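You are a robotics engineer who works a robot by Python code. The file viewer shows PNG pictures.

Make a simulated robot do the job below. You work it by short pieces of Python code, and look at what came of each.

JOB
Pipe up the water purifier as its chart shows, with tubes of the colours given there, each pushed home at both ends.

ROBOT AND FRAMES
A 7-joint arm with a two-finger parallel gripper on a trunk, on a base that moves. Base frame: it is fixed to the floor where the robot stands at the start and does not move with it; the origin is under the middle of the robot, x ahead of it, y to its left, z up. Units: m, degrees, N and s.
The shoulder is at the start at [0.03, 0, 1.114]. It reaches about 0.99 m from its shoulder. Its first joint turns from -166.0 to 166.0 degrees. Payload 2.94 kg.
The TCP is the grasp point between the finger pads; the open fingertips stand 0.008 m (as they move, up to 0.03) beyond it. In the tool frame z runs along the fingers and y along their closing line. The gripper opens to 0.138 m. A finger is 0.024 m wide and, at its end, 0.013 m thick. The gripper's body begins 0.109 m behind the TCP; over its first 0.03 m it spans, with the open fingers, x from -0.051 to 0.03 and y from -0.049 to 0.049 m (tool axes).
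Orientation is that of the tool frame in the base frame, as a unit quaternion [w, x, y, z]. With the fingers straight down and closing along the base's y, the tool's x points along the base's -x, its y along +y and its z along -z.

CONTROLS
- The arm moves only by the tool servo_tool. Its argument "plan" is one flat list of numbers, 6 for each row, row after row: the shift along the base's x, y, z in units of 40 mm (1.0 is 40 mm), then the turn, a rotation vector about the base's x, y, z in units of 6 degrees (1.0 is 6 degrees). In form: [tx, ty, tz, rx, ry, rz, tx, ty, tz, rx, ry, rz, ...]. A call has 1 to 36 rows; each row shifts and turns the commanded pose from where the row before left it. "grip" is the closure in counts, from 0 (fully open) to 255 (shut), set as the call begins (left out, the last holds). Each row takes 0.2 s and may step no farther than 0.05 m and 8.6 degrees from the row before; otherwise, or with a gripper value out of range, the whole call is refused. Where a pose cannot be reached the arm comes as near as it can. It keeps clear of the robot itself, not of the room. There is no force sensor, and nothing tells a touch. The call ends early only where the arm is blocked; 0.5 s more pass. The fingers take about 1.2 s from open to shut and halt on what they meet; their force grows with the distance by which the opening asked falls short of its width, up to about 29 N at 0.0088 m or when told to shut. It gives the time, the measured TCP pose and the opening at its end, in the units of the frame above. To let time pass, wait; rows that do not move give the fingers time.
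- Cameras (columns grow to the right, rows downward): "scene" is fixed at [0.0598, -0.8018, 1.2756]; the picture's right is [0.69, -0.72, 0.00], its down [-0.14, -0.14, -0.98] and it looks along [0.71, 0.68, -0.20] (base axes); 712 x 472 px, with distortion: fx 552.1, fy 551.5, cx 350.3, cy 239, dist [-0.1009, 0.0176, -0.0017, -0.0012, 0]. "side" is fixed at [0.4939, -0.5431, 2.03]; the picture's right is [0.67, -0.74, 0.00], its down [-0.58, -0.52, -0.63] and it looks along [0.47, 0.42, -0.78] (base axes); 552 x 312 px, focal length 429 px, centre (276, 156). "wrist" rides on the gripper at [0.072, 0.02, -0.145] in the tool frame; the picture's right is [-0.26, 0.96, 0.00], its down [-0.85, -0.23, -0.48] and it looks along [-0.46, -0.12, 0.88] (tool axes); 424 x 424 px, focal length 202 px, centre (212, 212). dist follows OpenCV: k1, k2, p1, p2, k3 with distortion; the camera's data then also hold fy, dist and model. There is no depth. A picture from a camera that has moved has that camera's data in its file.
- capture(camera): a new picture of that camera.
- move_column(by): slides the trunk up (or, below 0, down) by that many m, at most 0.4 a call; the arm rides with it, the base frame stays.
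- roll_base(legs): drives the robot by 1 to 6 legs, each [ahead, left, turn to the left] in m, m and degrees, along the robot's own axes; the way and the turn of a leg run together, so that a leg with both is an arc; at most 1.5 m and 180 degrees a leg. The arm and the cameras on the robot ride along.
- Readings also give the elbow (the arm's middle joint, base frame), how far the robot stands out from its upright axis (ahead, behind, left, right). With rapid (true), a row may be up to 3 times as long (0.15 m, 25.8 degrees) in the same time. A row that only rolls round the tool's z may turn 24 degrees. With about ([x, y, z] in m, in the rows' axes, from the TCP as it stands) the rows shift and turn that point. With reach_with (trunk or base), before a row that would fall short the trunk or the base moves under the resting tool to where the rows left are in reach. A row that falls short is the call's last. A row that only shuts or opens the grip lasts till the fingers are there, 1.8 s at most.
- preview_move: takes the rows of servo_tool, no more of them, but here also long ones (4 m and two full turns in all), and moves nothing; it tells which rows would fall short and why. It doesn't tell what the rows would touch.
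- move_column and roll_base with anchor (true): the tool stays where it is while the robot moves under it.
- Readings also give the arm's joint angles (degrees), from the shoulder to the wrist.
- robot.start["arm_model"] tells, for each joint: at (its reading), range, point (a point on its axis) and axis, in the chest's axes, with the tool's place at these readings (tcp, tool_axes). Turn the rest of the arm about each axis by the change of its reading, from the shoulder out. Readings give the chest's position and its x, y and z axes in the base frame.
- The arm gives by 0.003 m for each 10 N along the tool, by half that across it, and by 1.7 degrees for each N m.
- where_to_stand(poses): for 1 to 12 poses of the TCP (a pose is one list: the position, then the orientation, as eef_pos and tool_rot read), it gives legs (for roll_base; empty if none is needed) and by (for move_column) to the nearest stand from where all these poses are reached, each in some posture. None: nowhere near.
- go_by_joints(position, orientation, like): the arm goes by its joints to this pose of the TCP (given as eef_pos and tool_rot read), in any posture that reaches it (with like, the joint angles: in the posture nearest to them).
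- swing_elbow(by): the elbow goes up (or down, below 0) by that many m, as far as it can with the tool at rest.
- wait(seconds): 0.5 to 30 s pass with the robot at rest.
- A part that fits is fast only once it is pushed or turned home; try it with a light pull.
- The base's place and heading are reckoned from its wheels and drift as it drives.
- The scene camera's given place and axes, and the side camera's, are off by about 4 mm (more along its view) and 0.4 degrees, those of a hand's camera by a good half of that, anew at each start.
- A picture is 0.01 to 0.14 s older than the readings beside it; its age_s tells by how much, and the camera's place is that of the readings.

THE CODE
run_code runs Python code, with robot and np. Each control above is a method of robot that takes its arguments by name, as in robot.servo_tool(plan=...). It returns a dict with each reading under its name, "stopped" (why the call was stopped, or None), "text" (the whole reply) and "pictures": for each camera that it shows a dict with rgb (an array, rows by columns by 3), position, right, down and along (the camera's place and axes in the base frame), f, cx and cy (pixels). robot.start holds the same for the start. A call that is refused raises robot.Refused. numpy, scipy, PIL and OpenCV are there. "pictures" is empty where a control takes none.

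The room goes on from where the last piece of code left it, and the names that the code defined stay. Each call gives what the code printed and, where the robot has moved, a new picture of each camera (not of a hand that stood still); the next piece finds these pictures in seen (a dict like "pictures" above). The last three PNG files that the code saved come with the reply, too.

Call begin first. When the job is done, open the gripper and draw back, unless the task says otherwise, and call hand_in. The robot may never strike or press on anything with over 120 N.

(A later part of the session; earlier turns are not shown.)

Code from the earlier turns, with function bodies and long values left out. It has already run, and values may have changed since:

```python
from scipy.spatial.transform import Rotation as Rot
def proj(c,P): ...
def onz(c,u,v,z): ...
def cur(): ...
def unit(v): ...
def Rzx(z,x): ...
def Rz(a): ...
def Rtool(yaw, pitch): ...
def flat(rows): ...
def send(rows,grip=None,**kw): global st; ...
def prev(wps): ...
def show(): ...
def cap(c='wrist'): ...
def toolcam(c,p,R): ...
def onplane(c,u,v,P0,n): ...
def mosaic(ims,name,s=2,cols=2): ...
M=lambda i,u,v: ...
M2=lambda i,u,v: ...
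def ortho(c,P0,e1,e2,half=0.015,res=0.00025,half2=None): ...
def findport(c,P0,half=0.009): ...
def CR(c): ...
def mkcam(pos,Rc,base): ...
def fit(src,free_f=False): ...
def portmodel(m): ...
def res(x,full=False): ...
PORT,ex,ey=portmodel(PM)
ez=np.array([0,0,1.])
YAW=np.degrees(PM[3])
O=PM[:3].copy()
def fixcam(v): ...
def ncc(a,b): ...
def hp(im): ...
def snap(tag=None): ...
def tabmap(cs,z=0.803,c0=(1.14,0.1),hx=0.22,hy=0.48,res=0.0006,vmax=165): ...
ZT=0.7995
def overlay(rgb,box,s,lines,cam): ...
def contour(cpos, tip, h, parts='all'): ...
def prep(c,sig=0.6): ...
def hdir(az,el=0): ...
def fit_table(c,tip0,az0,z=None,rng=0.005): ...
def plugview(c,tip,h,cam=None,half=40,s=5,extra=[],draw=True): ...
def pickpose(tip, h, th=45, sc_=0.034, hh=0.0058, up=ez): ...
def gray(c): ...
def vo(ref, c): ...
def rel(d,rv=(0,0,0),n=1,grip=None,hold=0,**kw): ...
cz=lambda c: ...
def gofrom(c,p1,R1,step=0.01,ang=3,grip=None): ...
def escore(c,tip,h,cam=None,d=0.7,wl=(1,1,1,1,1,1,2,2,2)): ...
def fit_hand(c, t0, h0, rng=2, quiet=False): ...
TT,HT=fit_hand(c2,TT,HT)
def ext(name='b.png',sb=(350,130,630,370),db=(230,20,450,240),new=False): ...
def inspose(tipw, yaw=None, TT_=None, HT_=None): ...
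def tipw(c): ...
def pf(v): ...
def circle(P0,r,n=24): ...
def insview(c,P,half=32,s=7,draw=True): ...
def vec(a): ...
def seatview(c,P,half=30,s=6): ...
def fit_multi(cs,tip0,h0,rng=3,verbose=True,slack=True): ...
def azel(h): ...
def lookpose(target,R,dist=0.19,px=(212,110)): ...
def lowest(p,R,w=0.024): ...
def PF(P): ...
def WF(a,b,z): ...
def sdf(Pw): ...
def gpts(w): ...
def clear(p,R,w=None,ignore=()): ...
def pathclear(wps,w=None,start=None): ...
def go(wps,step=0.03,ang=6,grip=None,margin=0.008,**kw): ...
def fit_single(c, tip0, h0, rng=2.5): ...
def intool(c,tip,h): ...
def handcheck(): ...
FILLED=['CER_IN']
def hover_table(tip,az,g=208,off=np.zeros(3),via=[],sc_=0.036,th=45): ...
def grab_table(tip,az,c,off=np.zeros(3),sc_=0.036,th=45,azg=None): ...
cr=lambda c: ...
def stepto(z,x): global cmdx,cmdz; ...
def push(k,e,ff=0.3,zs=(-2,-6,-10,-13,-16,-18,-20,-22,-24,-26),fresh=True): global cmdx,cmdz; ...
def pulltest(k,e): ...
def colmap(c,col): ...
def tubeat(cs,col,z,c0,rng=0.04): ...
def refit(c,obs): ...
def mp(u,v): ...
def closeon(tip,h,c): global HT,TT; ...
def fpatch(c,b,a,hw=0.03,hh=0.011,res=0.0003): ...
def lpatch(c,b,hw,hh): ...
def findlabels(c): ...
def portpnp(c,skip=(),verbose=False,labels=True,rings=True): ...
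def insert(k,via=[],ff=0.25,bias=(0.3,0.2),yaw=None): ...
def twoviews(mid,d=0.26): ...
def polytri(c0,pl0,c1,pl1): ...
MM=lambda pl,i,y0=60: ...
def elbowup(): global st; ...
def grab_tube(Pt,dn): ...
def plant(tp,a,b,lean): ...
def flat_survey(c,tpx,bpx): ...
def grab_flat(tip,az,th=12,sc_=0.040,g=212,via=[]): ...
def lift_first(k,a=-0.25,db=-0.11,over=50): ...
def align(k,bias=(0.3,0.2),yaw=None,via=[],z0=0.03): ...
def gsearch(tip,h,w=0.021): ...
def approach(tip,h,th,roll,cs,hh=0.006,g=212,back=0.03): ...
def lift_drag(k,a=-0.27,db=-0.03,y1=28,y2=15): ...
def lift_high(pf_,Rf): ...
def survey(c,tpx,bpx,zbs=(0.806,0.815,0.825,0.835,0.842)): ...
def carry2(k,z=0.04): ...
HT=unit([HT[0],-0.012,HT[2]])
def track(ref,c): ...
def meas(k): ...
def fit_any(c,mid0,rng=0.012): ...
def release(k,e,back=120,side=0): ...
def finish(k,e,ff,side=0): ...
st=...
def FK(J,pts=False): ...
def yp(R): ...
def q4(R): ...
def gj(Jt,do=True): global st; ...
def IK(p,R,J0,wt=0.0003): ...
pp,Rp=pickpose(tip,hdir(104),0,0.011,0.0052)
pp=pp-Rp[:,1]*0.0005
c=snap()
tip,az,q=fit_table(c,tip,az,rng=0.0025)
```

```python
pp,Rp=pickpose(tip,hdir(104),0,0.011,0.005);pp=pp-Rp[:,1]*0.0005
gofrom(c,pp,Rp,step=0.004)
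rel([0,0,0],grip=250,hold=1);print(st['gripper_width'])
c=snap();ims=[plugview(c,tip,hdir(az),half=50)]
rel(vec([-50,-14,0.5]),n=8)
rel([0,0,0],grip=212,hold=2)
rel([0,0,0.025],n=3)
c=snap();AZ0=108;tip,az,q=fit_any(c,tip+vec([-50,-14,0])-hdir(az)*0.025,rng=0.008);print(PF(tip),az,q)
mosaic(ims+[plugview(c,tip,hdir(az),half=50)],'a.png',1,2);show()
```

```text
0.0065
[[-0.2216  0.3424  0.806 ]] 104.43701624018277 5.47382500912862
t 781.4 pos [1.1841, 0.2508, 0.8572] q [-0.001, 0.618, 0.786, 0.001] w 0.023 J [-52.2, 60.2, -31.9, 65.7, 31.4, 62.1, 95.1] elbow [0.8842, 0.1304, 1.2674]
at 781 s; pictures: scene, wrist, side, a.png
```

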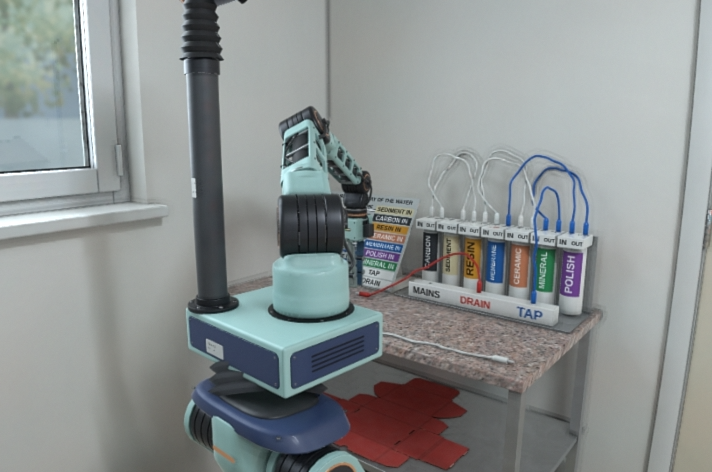

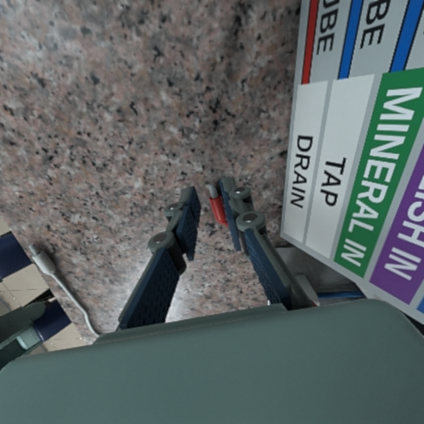

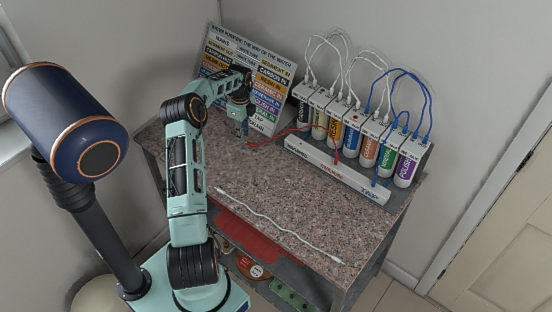

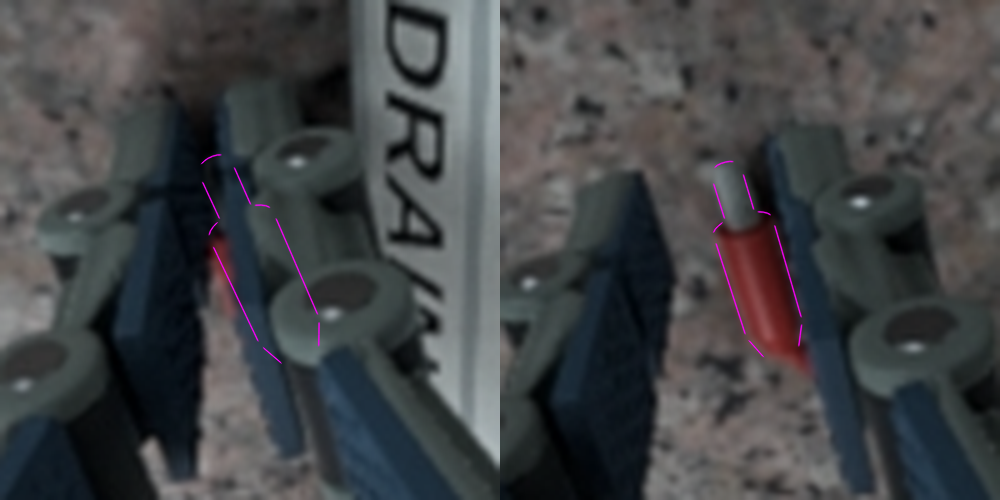

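```python
def flat_down(tip,az,th=15,sc_=0.040,hh=0.0072):
    h=hdir(az);pp,Rp=pickpose(tip,h,th,sc_,0.006)
    go([(pp+h*0.012+[0,0,0.018],Rp)],grip=210,step=0.015,ang=4,margin=0.003)
    c=snap();tip,az,q=fit_table(c,tip,az,rng=0.00375);print(PF(tip),az,q);ims=[plugview(c,tip,hdir(az),half=40)]
    pp,Rp=pickpose(tip,hdir(az),th,sc_,0.006);cl=clear(pp,Rp,ignore=['table']);assert cl[0]>0.001,cl
    gofrom(c,pp+[0,0,0.004],Rp,step=0.005)
    c=snap();tip,az,q=fit_table(c,tip,az,rng=0.0025);print(PF(tip),az,q,intool(c,tip,hdir(az)),cz(c)[2]-ZT);ims.append(plugview(c,tip,hdir(az),half=40))
    pp,Rp=pickpose(tip,hdir(az),th,sc_,hh)
    gofrom(c,pp,Rp,step=0.004)
    c=snap();tip,az,q=fit_table(c,tip,az,rng=0.00125);print('down',q,intool(c,tip,hdir(az)),'corner',cz(c)[2]-ZT)
    ims.append(plugview(c,tip,hdir(az),half=40));mosaic(ims,'a.png',1,3)
    return tip,az,c
tip,az,c=flat_down(tip,az);show()
```

```text
[[-0.222   0.3431  0.806 ]] 106.66214470118923 6.045529128343342
[[-0.2202  0.3428  0.806 ]] 106.3918219409022 5.5134192307636996 (array([ 0.0274, -0.    ,  0.0379]), array([0.966 , 0.0105, 0.2584])) 0.003910839806641975
down 5.57839549177583 (array([0.0284, 0.0002, 0.0335]), array([0.9639, 0.003 , 0.2664])) corner -0.0008782469967427708
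t 784.5 pos [1.1949, 0.2166, 0.8308] q [-0.108, 0.594, 0.793, 0.08] w 0.0239 J [-38.7, 57.3, -21.3, 74.3, 41.4, 55.2, 74.6] elbow [0.9289, 0.0698, 1.2813]
at 784 s; pictures: scene, wrist, side, a.png
```

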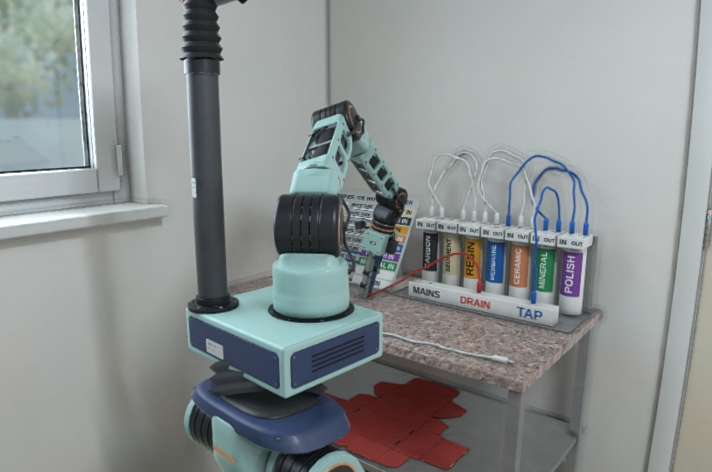

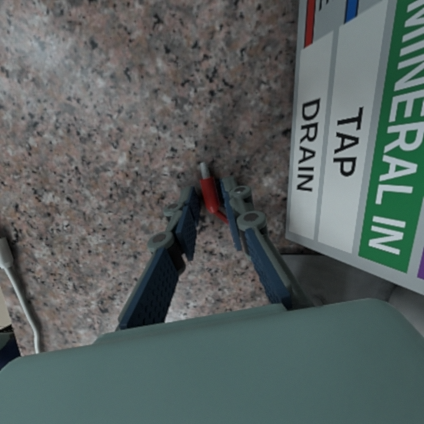

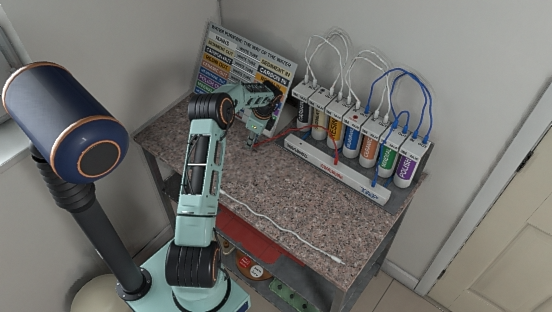

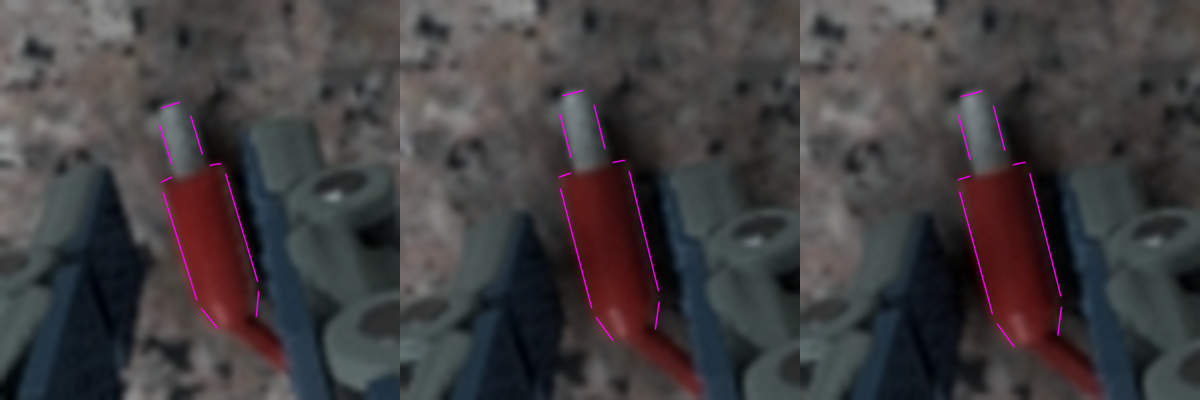

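```python
ims=[closeon(tip,hdir(az),c)]
for dz in(4,8,15):
    rel(vec([0,-dz*0.4,dz]),n=2);print(st['gripper_width'])
    assert st['gripper_width']>0.008
ims.append(handcheck());mosaic(ims,'a.png',1,2);show()
```

```text
width 0.0125
hand fit [-0.1846 -0.8301 -0.7574] 5.662845621037474
[ 0.0282 -0.0006  0.0335] [ 0.9637 -0.0169  0.2663]
0.0125
0.0125
0.0125
hand fit [-0.0962  0.2373  0.211 ] 5.675883110009522
width 0.0125
t 787.7 pos [1.1949, 0.2049, 0.858] q [-0.108, 0.594, 0.793, 0.08] w 0.0125 J [-38.4, 54.0, -22.0, 75.9, 40.3, 57.0, 74.6] elbow [0.9233, 0.0631, 1.3018]
at 788 s; pictures: scene, wrist, side, a.png
```

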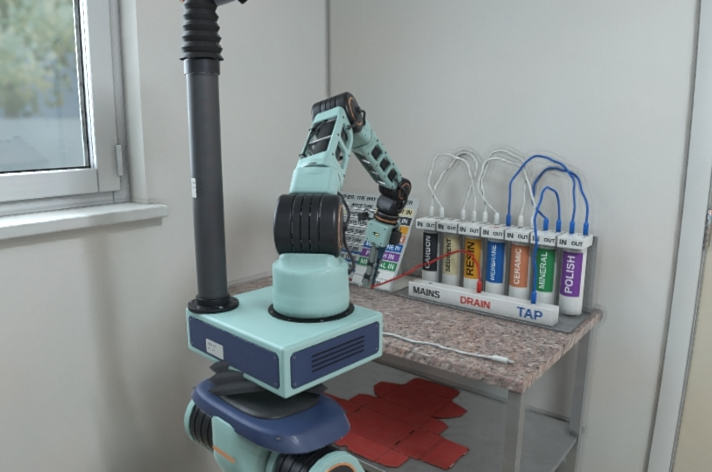

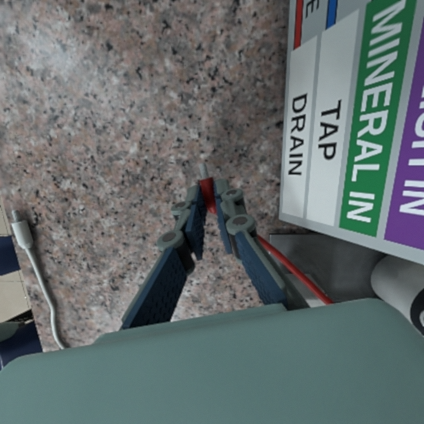

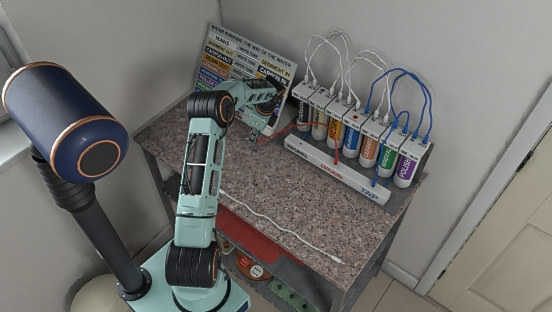

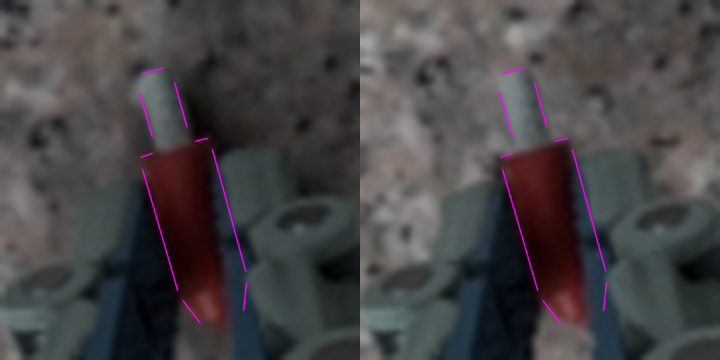

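```python
print({k:PF(v).round(4).tolist() for k,v in PORT.items()})
p,R=cur()
wps=[(WF(-0.235,0.27,0.95),Rtool(-55,100)),(WF(-0.24,0.22,1.03),Rtool(-32,92)),(WF(-0.23,0.17,1.08),Rtool(-20,55)),inspose(WF(-0.19,0.12,1.06),YAW-10)]
print(prev(wps),pathclear(wps,None))
J=st['joint angles']
for w in wps+[inspose(PORT['FLUSH']+[0,0,0.012]),inspose(PORT['FLUSH']-[0,0,0.02])]:
    J,err=IK(*w,J);print(J,err,np.linalg.norm(w[0]+w[1]@TT-PORT['DRAIN']).round(3))
```

```text
{'CAR_IN': [[0.0, 0.2273, 1.0154]], 'CAR_OUT': [[-0.0, 0.1923, 1.0154]], 'SED_IN': [[-0.0, 0.1573, 1.0154]], 'SED_OUT': [[0.0, 0.1224, 1.0154]], 'RES_IN': [[0.0, 0.0874, 1.0154]], 'RES_OUT': [[-0.0, 0.0524, 1.0154]], 'MEM_IN': [[-0.0, 0.0175, 1.0154]], 'MEM_OUT': [[0.0, -0.0175, 1.0154]], 'CER_IN': [[0.0, -0.0524, 1.0154]], 'CER_OUT': [[-0.0, -0.0874, 1.0154]], 'MIN_IN': [[-0.0, -0.1224, 1.0154]], 'MIN_OUT': [[0.0, -0.1573, 1.0154]], 'POL_IN': [[0.0, -0.1923, 1.0154]], 'POL_OUT': [[-0.0, -0.2273, 1.0154]], 'FLUSH': [[-0.0398, 0.0, 1.0154]], 'MAINS': [[-0.1256, 0.1496, 0.8503]], 'DRAIN': [[-0.1256, -0.0003, 0.8503]], 'TAP': [[-0.1256, -0.1501, 0.8503]]}
every row is in reach (0.031810106107377, 'table', 60)
[-40.8  44.5 -24.2  76.5  29.   66.8  64.5] 0.0001 0.332
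[-41.5  35.3 -25.1  77.9  16.6  71.4  46.5] 0.0001 0.311
[-66.9  18.7 -39.1 105.6 -24.   39.3  67.2] 0.001 0.275
[ -55.4   15.6  -23.6  135.5 -130.4   48.4  162.1] 0.0017 0.25
[  43.7   47.6   59.8  116.6 -164.    45.4  131.3] 0.0051 0.197
[  51.5   70.3   75.1  116.7 -164.    53.5  106.5] 0.0053 0.169
at 788 s; pictures: scene, wrist, side
```

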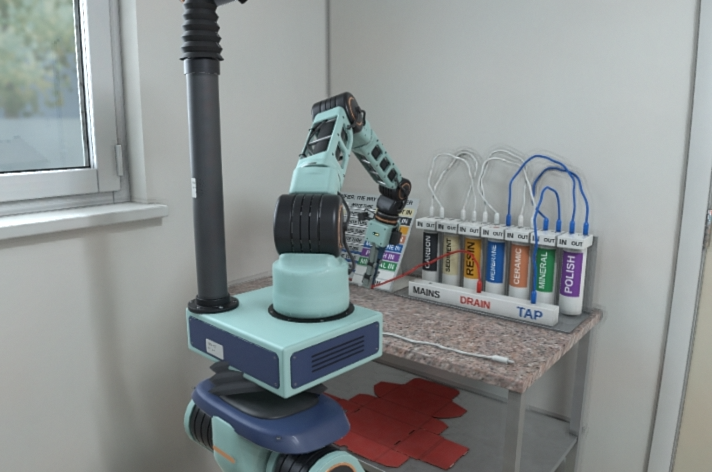

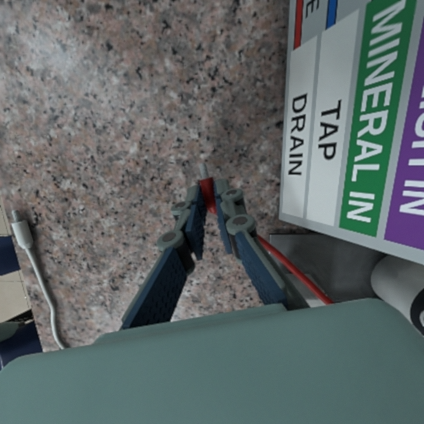

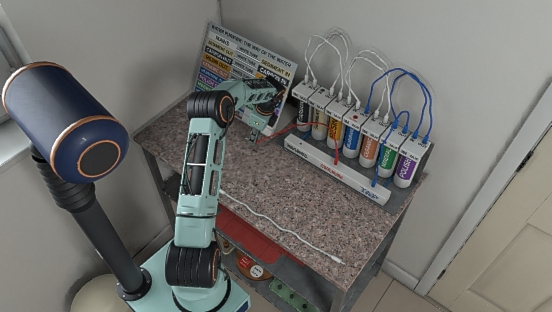

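```python
def simpath(wps,J=None,every=True):
    J=np.array(st['joint angles'] if J is None else J);p,R=FK(J)
    for p1,R1 in wps:
        rv=Rot.from_matrix(R1@R.T).as_rotvec();n=int(max(np.linalg.norm(p1-p)/0.02,np.degrees(np.linalg.norm(rv))/5))+1;mx=0
        for s in np.arange(1,n+1)/n:
            J1,err=IK(p+(p1-p)*s,Rot.from_rotvec(rv*s).as_matrix()@R,J);mx=max(mx,np.abs(J1-J).max());J=J1
        p,R=p1,R1;print(J,err,'maxstep',mx.round(1))
    return J
wps=[(WF(-0.235,0.27,0.95),Rtool(-50,100)),(WF(-0.24,0.21,1.03),Rtool(-10,88)),(WF(-0.23,0.15,1.08),Rtool(14,58)),inspose(WF(-0.18,0.12,1.06),YAW+12)]
simpath(wps+[inspose(PORT['FLUSH']+[0,0,0.012]),inspose(PORT['FLUSH']-[0,0,0.02])]);print(pathclear(wps,None))
```

```text
[-40.2  45.  -23.3  75.3  28.   67.9  60.4] 0.0 maxstep 2.9
[-40.8  32.  -22.   82.4  11.4  66.1  27.2] 0.0 maxstep 3.8
[-41.1   9.1 -22.3 113.2   0.9  26.5   5. ] 0.0001 maxstep 5.0
[-42.4  13.1 -30.3 140.2  -6.7 -46.7  11.1] 0.0001 maxstep 9.1
[-28.5  33.7 -31.  116.7  -9.3 -42.6  23.4] 0.0 maxstep 2.8
[-27.9  38.1 -30.2 116.8  -7.5 -46.7  23.5] 0.0 maxstep 2.2
(0.03181442079608576, 'table', 60)
at 788 s; pictures: none, as the robot has not moved
```

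```python
go(wps[:3],step=0.02,ang=4);show()
go([inspose(WF(-0.16,0.12,1.06),YAW+12)],step=0.02,ang=3.5);show()
mosaic([handcheck()],'a.png',1,1);ext()
```

```text
t 793.8 pos [1.1888, 0.0567, 1.0819] q [0.276, -0.116, 0.953, 0.033] w 0.0125 J [-41.3, 9.2, -22.5, 113.2, 0.5, 26.1, 5.6] elbow [0.7421, -0.0691, 1.4663]
t 796.8 pos [1.2349, 0.0271, 1.0955] q [0.601, -0.101, 0.788, 0.089] w 0.0125 J [-32.3, 15.0, -20.2, 136.7, -6.3, -46.0, 9.6] elbow [0.783, -0.0636, 1.4562]
hand fit [0.1164 0.7802 0.2474] 6.730402282366018
width 0.0125
at 797 s; pictures: scene, wrist, side, a.png, b.png
```

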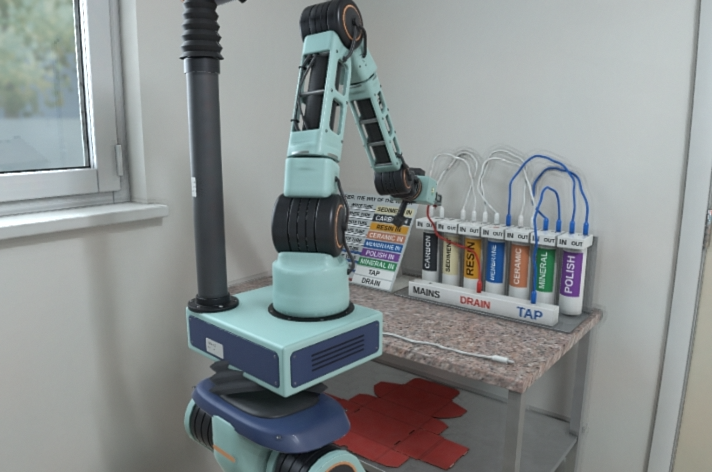

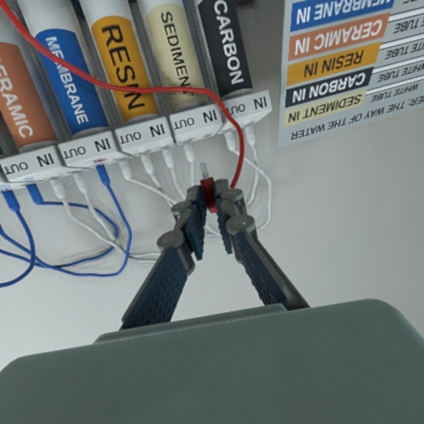

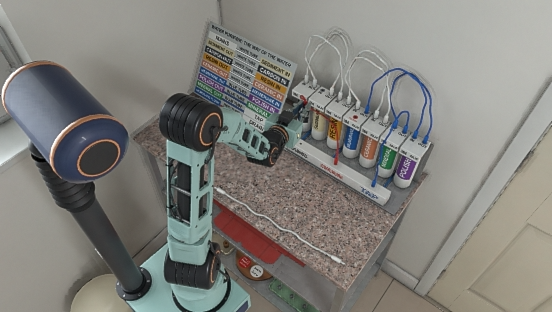

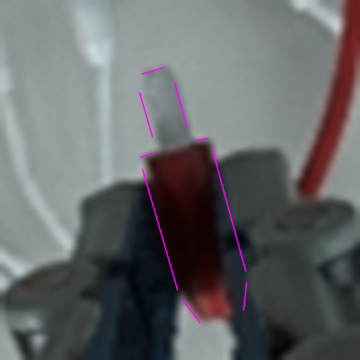

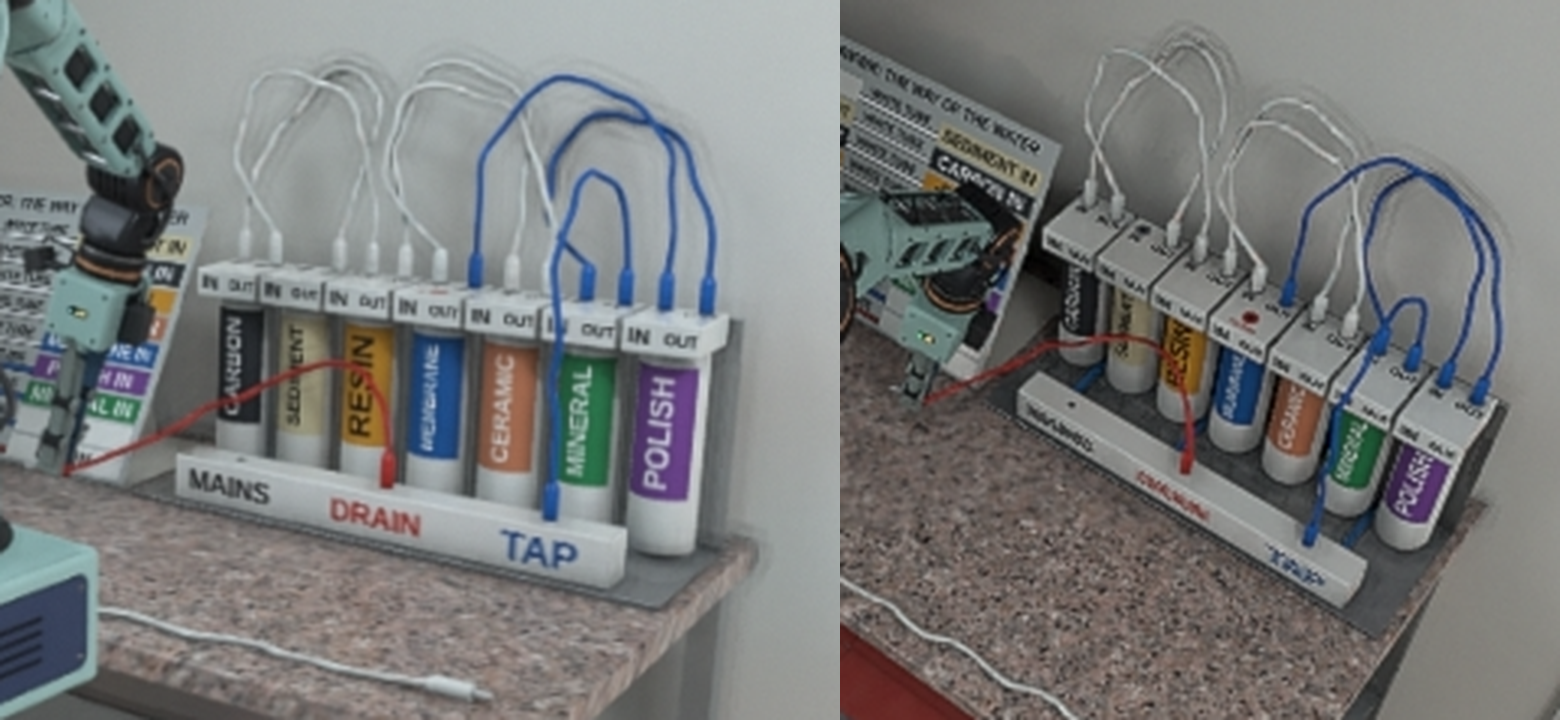

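```python
c=snap();t_,h_=fit_hand(c,TT,HT);print(t_,h_)
TT=np.array([TT[0],0.7*t_[1]+0.3*TT[1],TT[2]]);HT=unit([HT[0],-0.003,HT[2]]);print(TT,HT)
go([inspose(WF(-0.14,0.03,1.05),YAW+4),inspose(WF(-0.10,0.0,1.04))],step=0.015,ang=3.5);show()
mosaic([handcheck()],'a.png',1,1);ext(new=True)
```

```text
hand fit [0.0936 0.71   0.0457] 6.568258651880228
[0.0283 0.0002 0.0335] [ 0.9637 -0.0155  0.2664]
[ 0.0282 -0.0001  0.0335] [ 0.9639 -0.003   0.2664]
t 799.5 pos [1.301, -0.0861, 1.0769] q [0.605, -0.024, 0.796, 0.019] w 0.0125 J [-23.6, 23.9, -23.6, 128.0, -6.1, -45.1, 12.8] elbow [0.834, -0.0611, 1.4302]
hand fit [ 0.0188 -0.1924 -0.6157] 6.853031685317219
width 0.0125
at 799 s; pictures: scene, wrist, side, a.png, b.png
```

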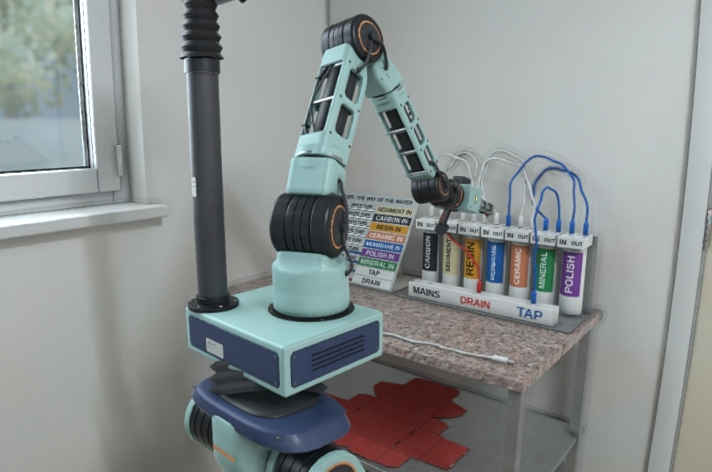

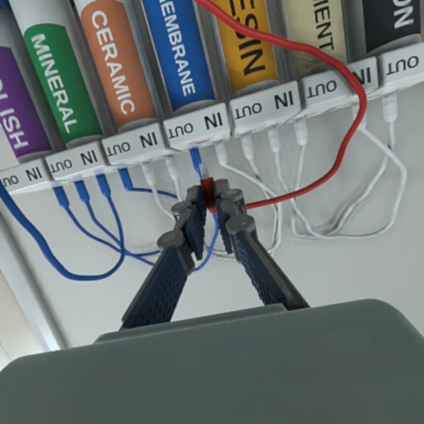

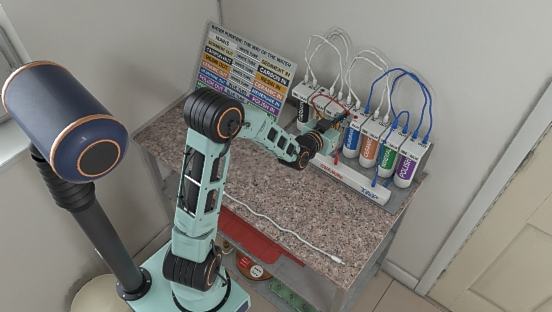

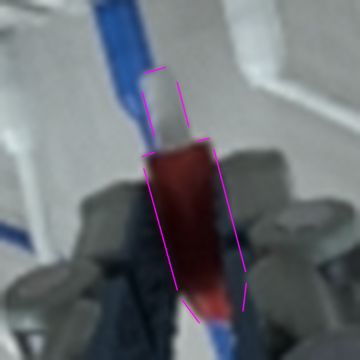

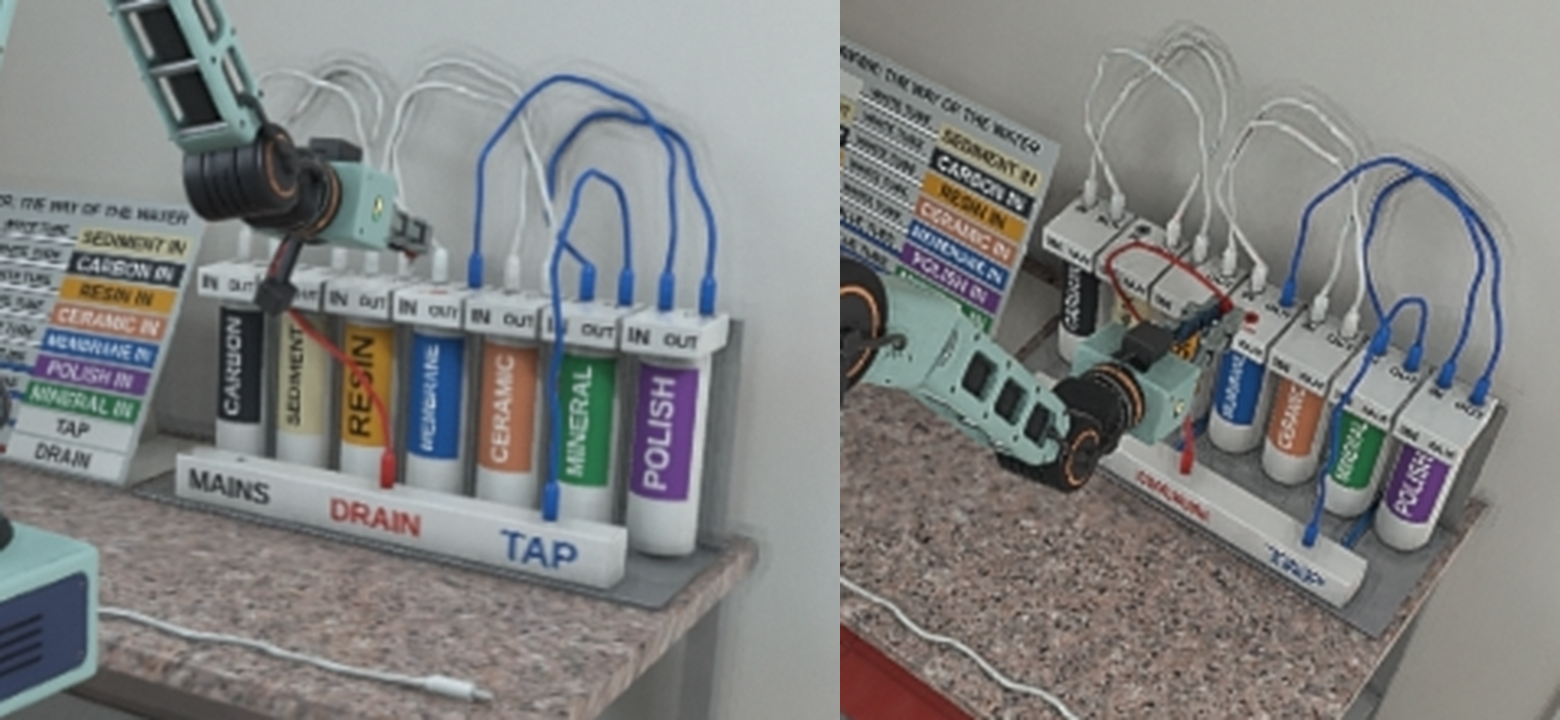

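```python
k='FLUSH';print(clear(*inspose(PORT[k]-[0,0,0.0145])))
c,e,ims=align(k,via=[inspose(PORT[k]+[0,0,0.018]-ex*0.03)],z0=0);mosaic(ims,'a.png',1,3);show();portpnp(snap(),skip=FILLED+[k],verbose=True);ext(new=True,sb=(440,170,540,260),db=(310,80,390,150))
```

```text
(0.0019380111372360176, 'heads', 17)
hover [-0.2555  0.1219 10.2875] [-0.0019 -0.0045 -1.    ]
near [0.5794 0.064  5.0813]
t 802.1 pos [1.3621, -0.0817, 1.0563] q [0.607, -0.023, 0.794, 0.021] w 0.0125 J [-22.0, 33.1, -22.9, 116.6, -6.7, -43.3, 16.7] elbow [0.8823, -0.0483, 1.4014]
pnp 0 8 [-0.6207 -0.2321  0.0481] res 0.024226519466665764
at 802 s; pictures: scene, wrist, side, a.png, b.png
```

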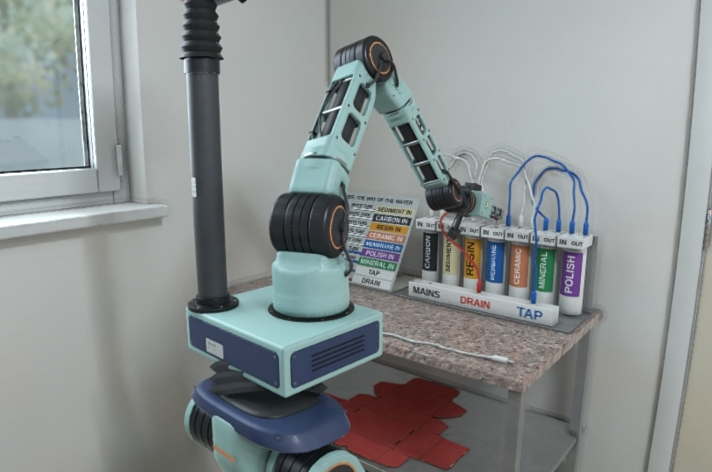

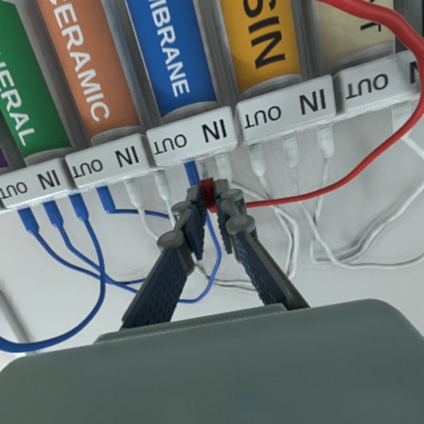

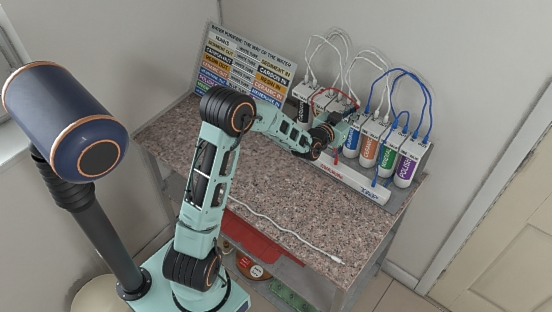

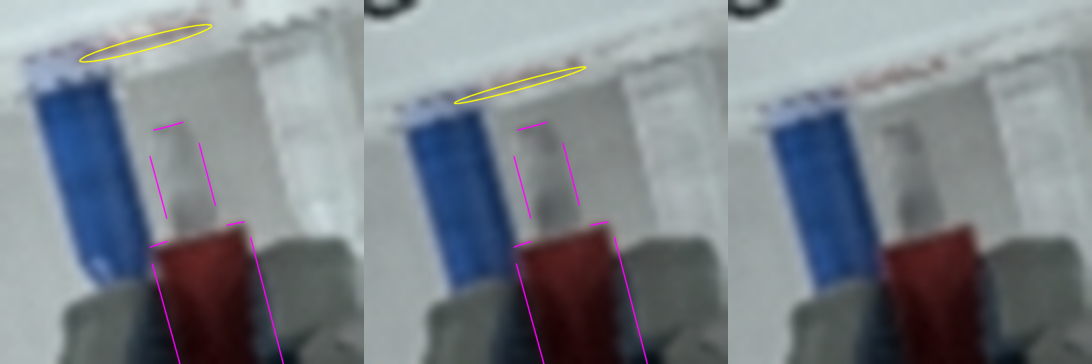

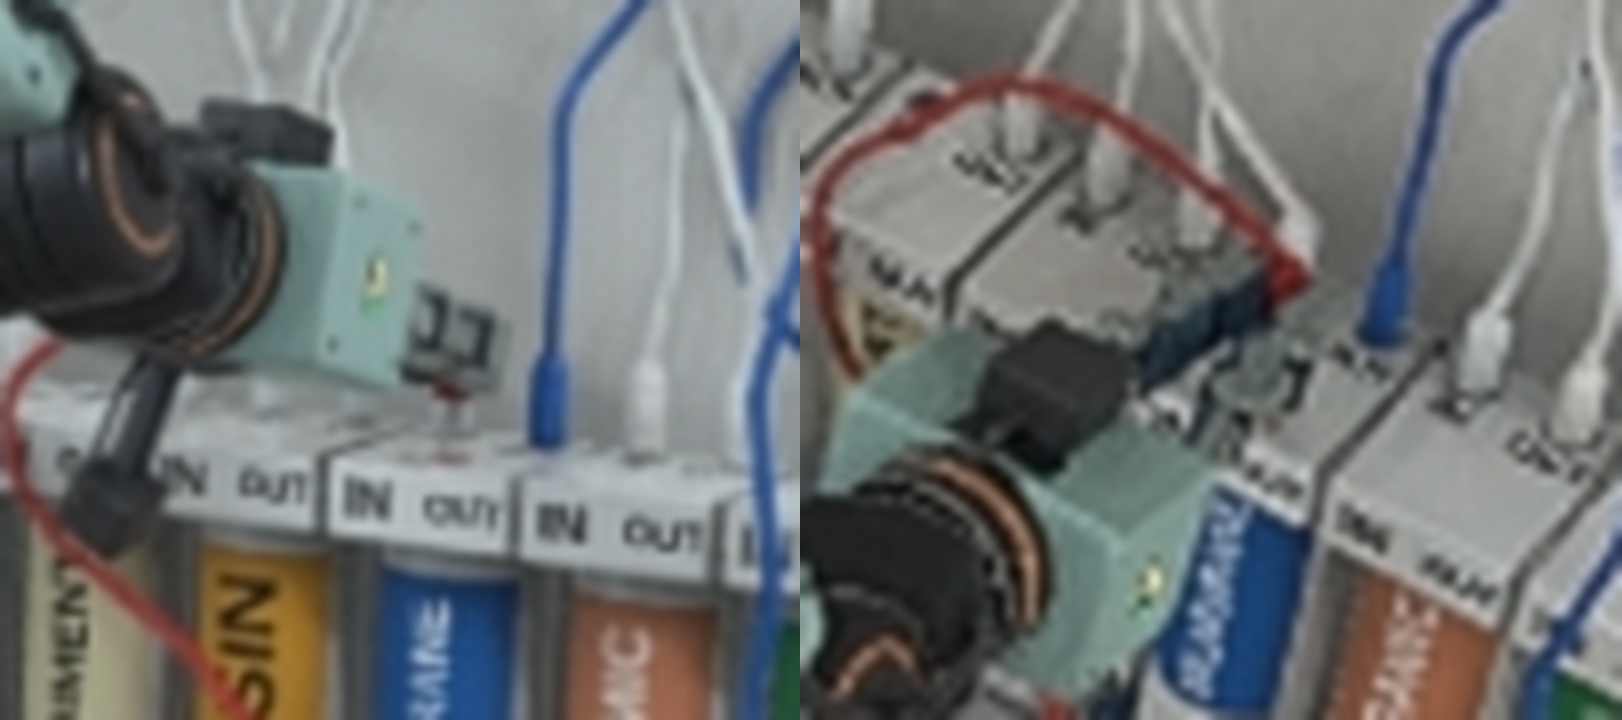

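```python
c,e,im2,ok=push(k,e,ff=0.12)
if ok:
    c,e,ok=pulltest(k,e);im2.append(insview(c,PORT[k],20,6,draw=False))
print(ok);mosaic(im2[:2]+im2[-4:],'a.png',1,6);ext(new=True,sb=(440,170,540,260),db=(310,80,390,150))
```

```text
cmd -2 0.0 [ 0.6 -0.2 -0.9] [0.008 0.002] | cmd -6 0.0 [-0.8 -0.1 -4.6] [0.005 0.002] | cmd -10 -0.3 [-0.8 -0.1 -7.5] [0.008 0.003] | cmd -13 -0.4 [-0.8 -0.1 -8.4] [0.011 0.003] | cmd -16 -0.6 [-0.8 -0.1 -9.6] [0.012 0.004] | cmd -18 -0.7 [ -0.8  -0.  -10.1] [0.014 0.007] | cmd -20 -0.9 [ -0.8   0.  -14.1] [0.014 0.006] | cmd -22 -0.6 [ -0.8   0.  -14.1] [0.017 0.006] | 
pull: cmd -10.1 [ -0.9   0.  -14.2]
True
at 808 s; pictures: scene, wrist, side, a.png, b.png
```

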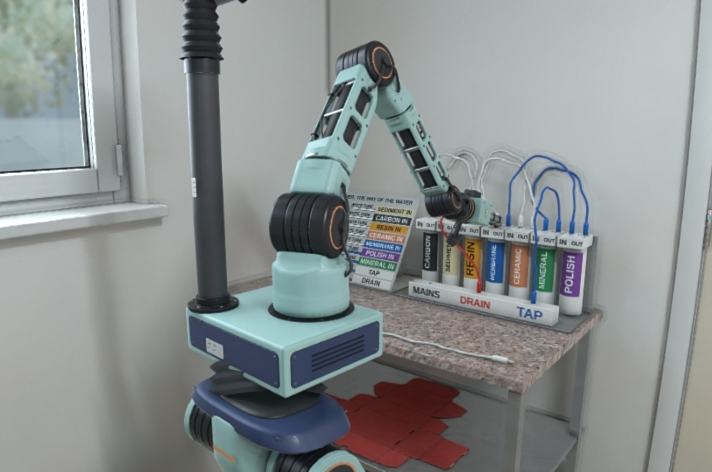

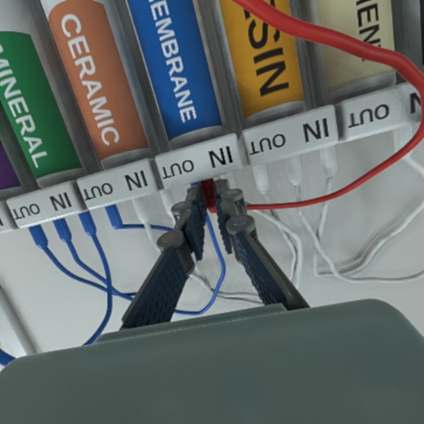

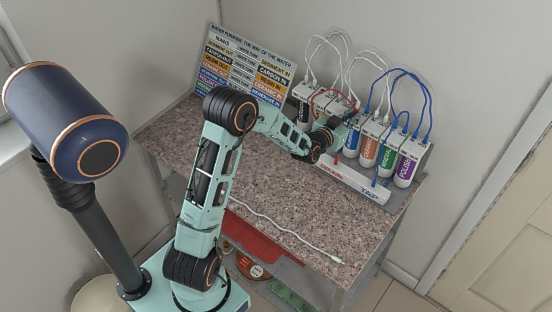

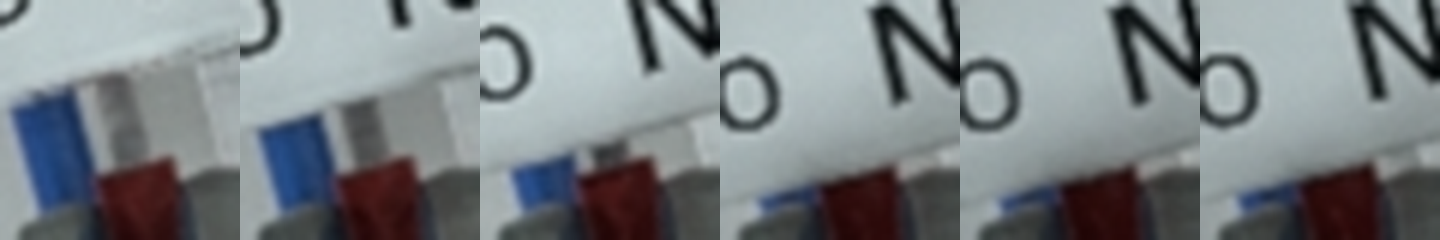

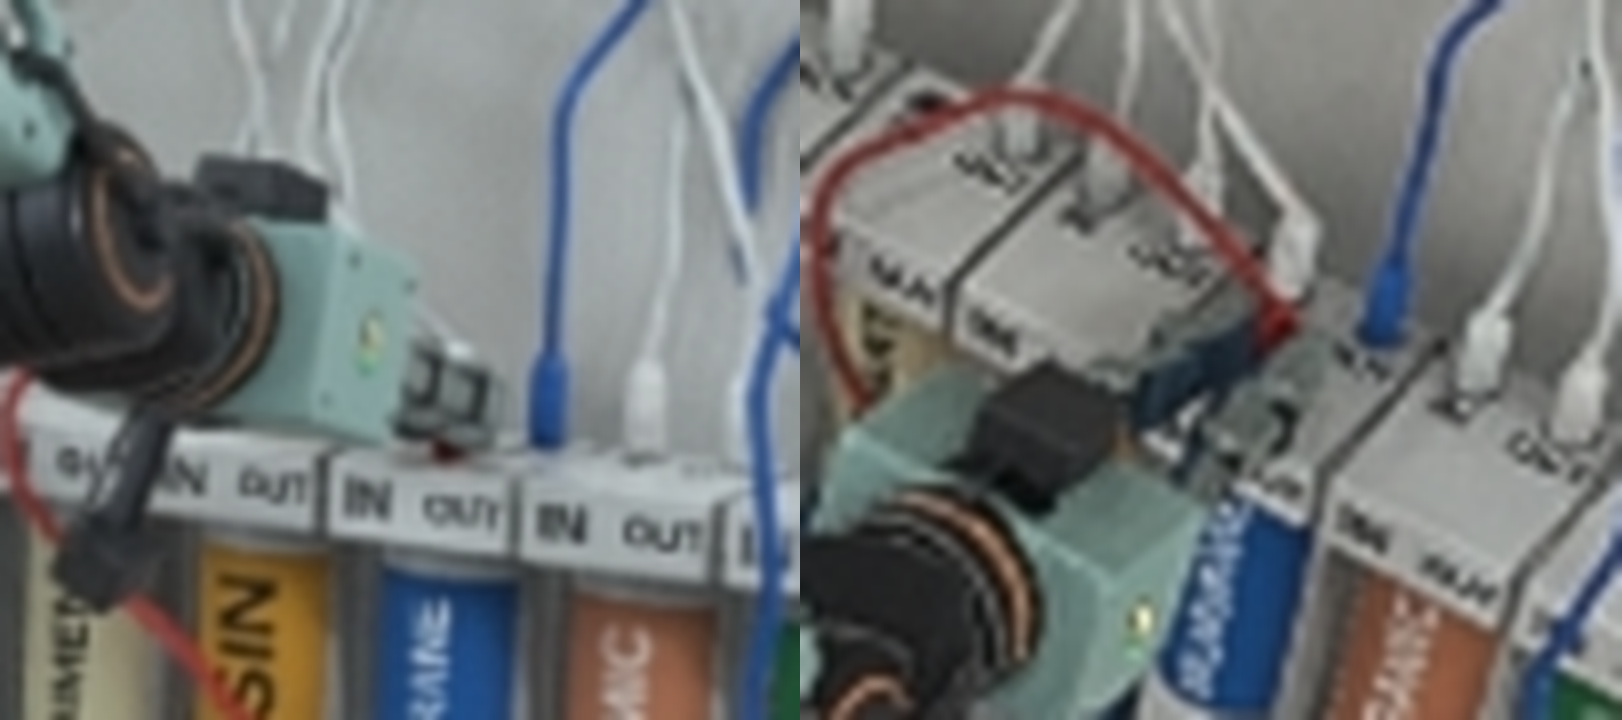

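```python
im=release(k,e,side=-10);mosaic([im],'a.png',1,1);show();ext(new=True)
```

```text
t 815.4 pos [1.2036, -0.1016, 1.1069] q [0.407, -0.028, 0.913, 0.012] w 0.0217 J [86.6, 1.9, 88.5, 127.6, 2.0, 4.4, -4.7] elbow [0.705, -0.1266, 1.4745]
at 815 s; pictures: scene, wrist, side, a.png, b.png
```

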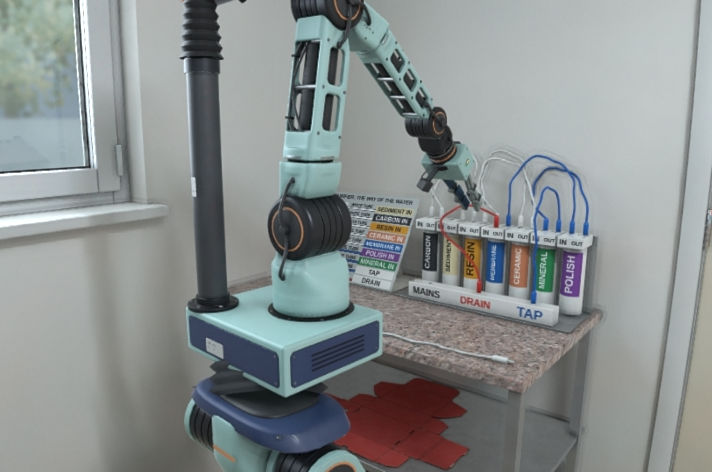

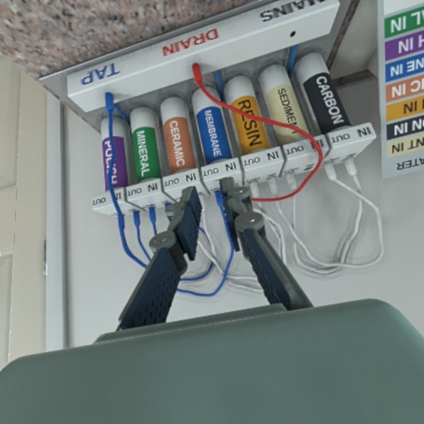

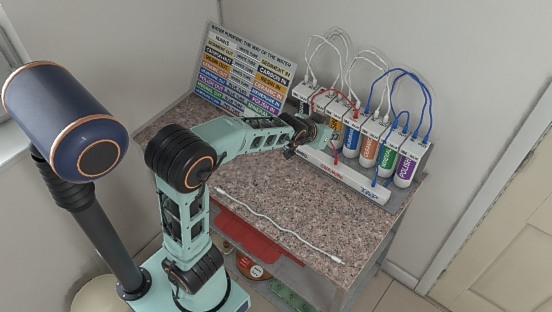

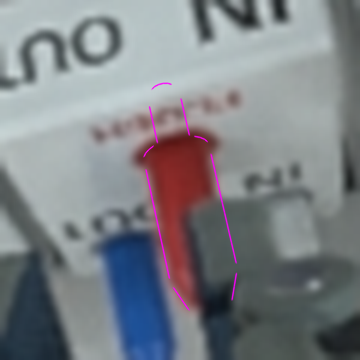

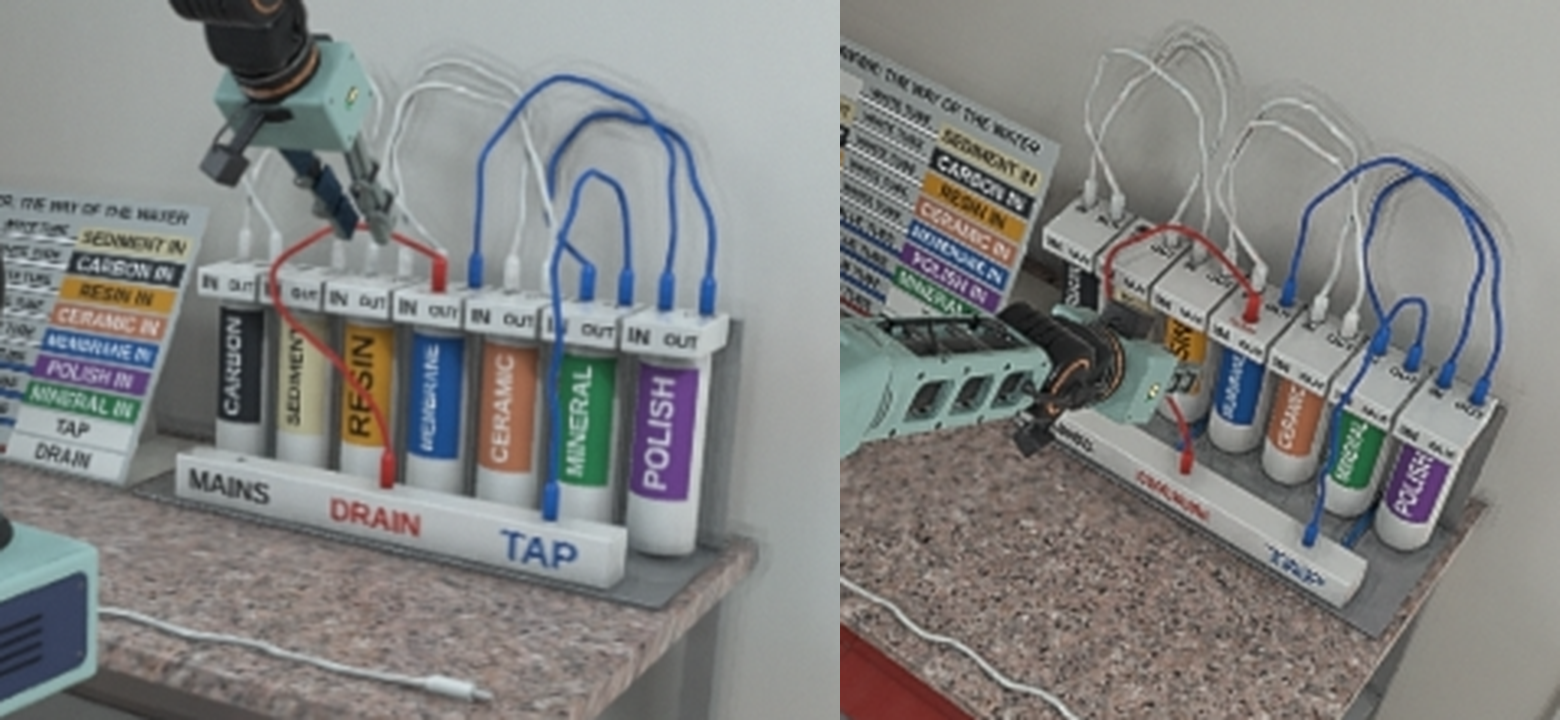

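```python
cw=snap();cs_=cap('scene');cd=cap('side')
def redmask(c):
    a=c['rgb'].astype(float);m=(a[...,0]>1.7*a[...,1])&(a[...,0]>1.6*a[...,2])&(a[...,0]>60)&(a[...,1]<a[...,2]*1.35)
    from scipy.ndimage import distance_transform_edt
    return distance_transform_edt(~m)
A,B_,Z=np.meshgrid(np.arange(-0.22,0.0,0.003),np.arange(-0.02,0.2,0.003),np.arange(0.87,1.13,0.003),indexing='ij')
Q=np.stack([A,B_,Z],-1).reshape(-1,3);Pw=np.array([O[0],O[1],0])+Q[:,:1]*ex+Q[:,1:2]*ey+Q[:,2:]*ez
tot=np.zeros(len(Q))
for c_,lim in((cw,1.0),(cs_,2.5),(cd,2.5)):
    D=redmask(c_);uv=np.round(proj(c_,Pw)).astype(int);u=np.clip(uv[:,0],0,D.shape[1]-1);v=np.clip(uv[:,1],0,D.shape[0]-1)
    tot+=D[v,u]>lim
S=Q[tot==0];print(len(S))
for z in np.arange(0.88,1.12,0.015):
    s=S[(S[:,2]>=z)&(S[:,2]<z+0.015)]
    if len(s):print(round(z,3),len(s),s[:,:2].min(0),s[:,:2].max(0))
```

```text
1615
0.88 298 [-0.151 -0.005] [-0.07   0.034]
0.895 166 [-0.157 -0.005] [-0.091  0.025]
0.91 1 [-0.148 -0.002] [-0.148 -0.002]
0.94 14 [-0.022  0.166] [-0.001  0.184]
0.955 131 [-0.052  0.151] [-0.001  0.187]
0.97 304 [-0.07   0.145] [-0.001  0.19 ]
0.985 223 [-0.082  0.142] [-0.007  0.187]
1.0 115 [-0.094  0.139] [-0.037  0.172]
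1.015 4 [-0.094  0.139] [-0.073  0.154]
1.03 57 [-0.091  0.133] [-0.028  0.154]
1.045 107 [-0.118  0.04 ] [-0.001  0.139]
1.06 7 [-0.118  0.109] [-0.103  0.118]
at 815 s; pictures: none, as the robot has not moved
```

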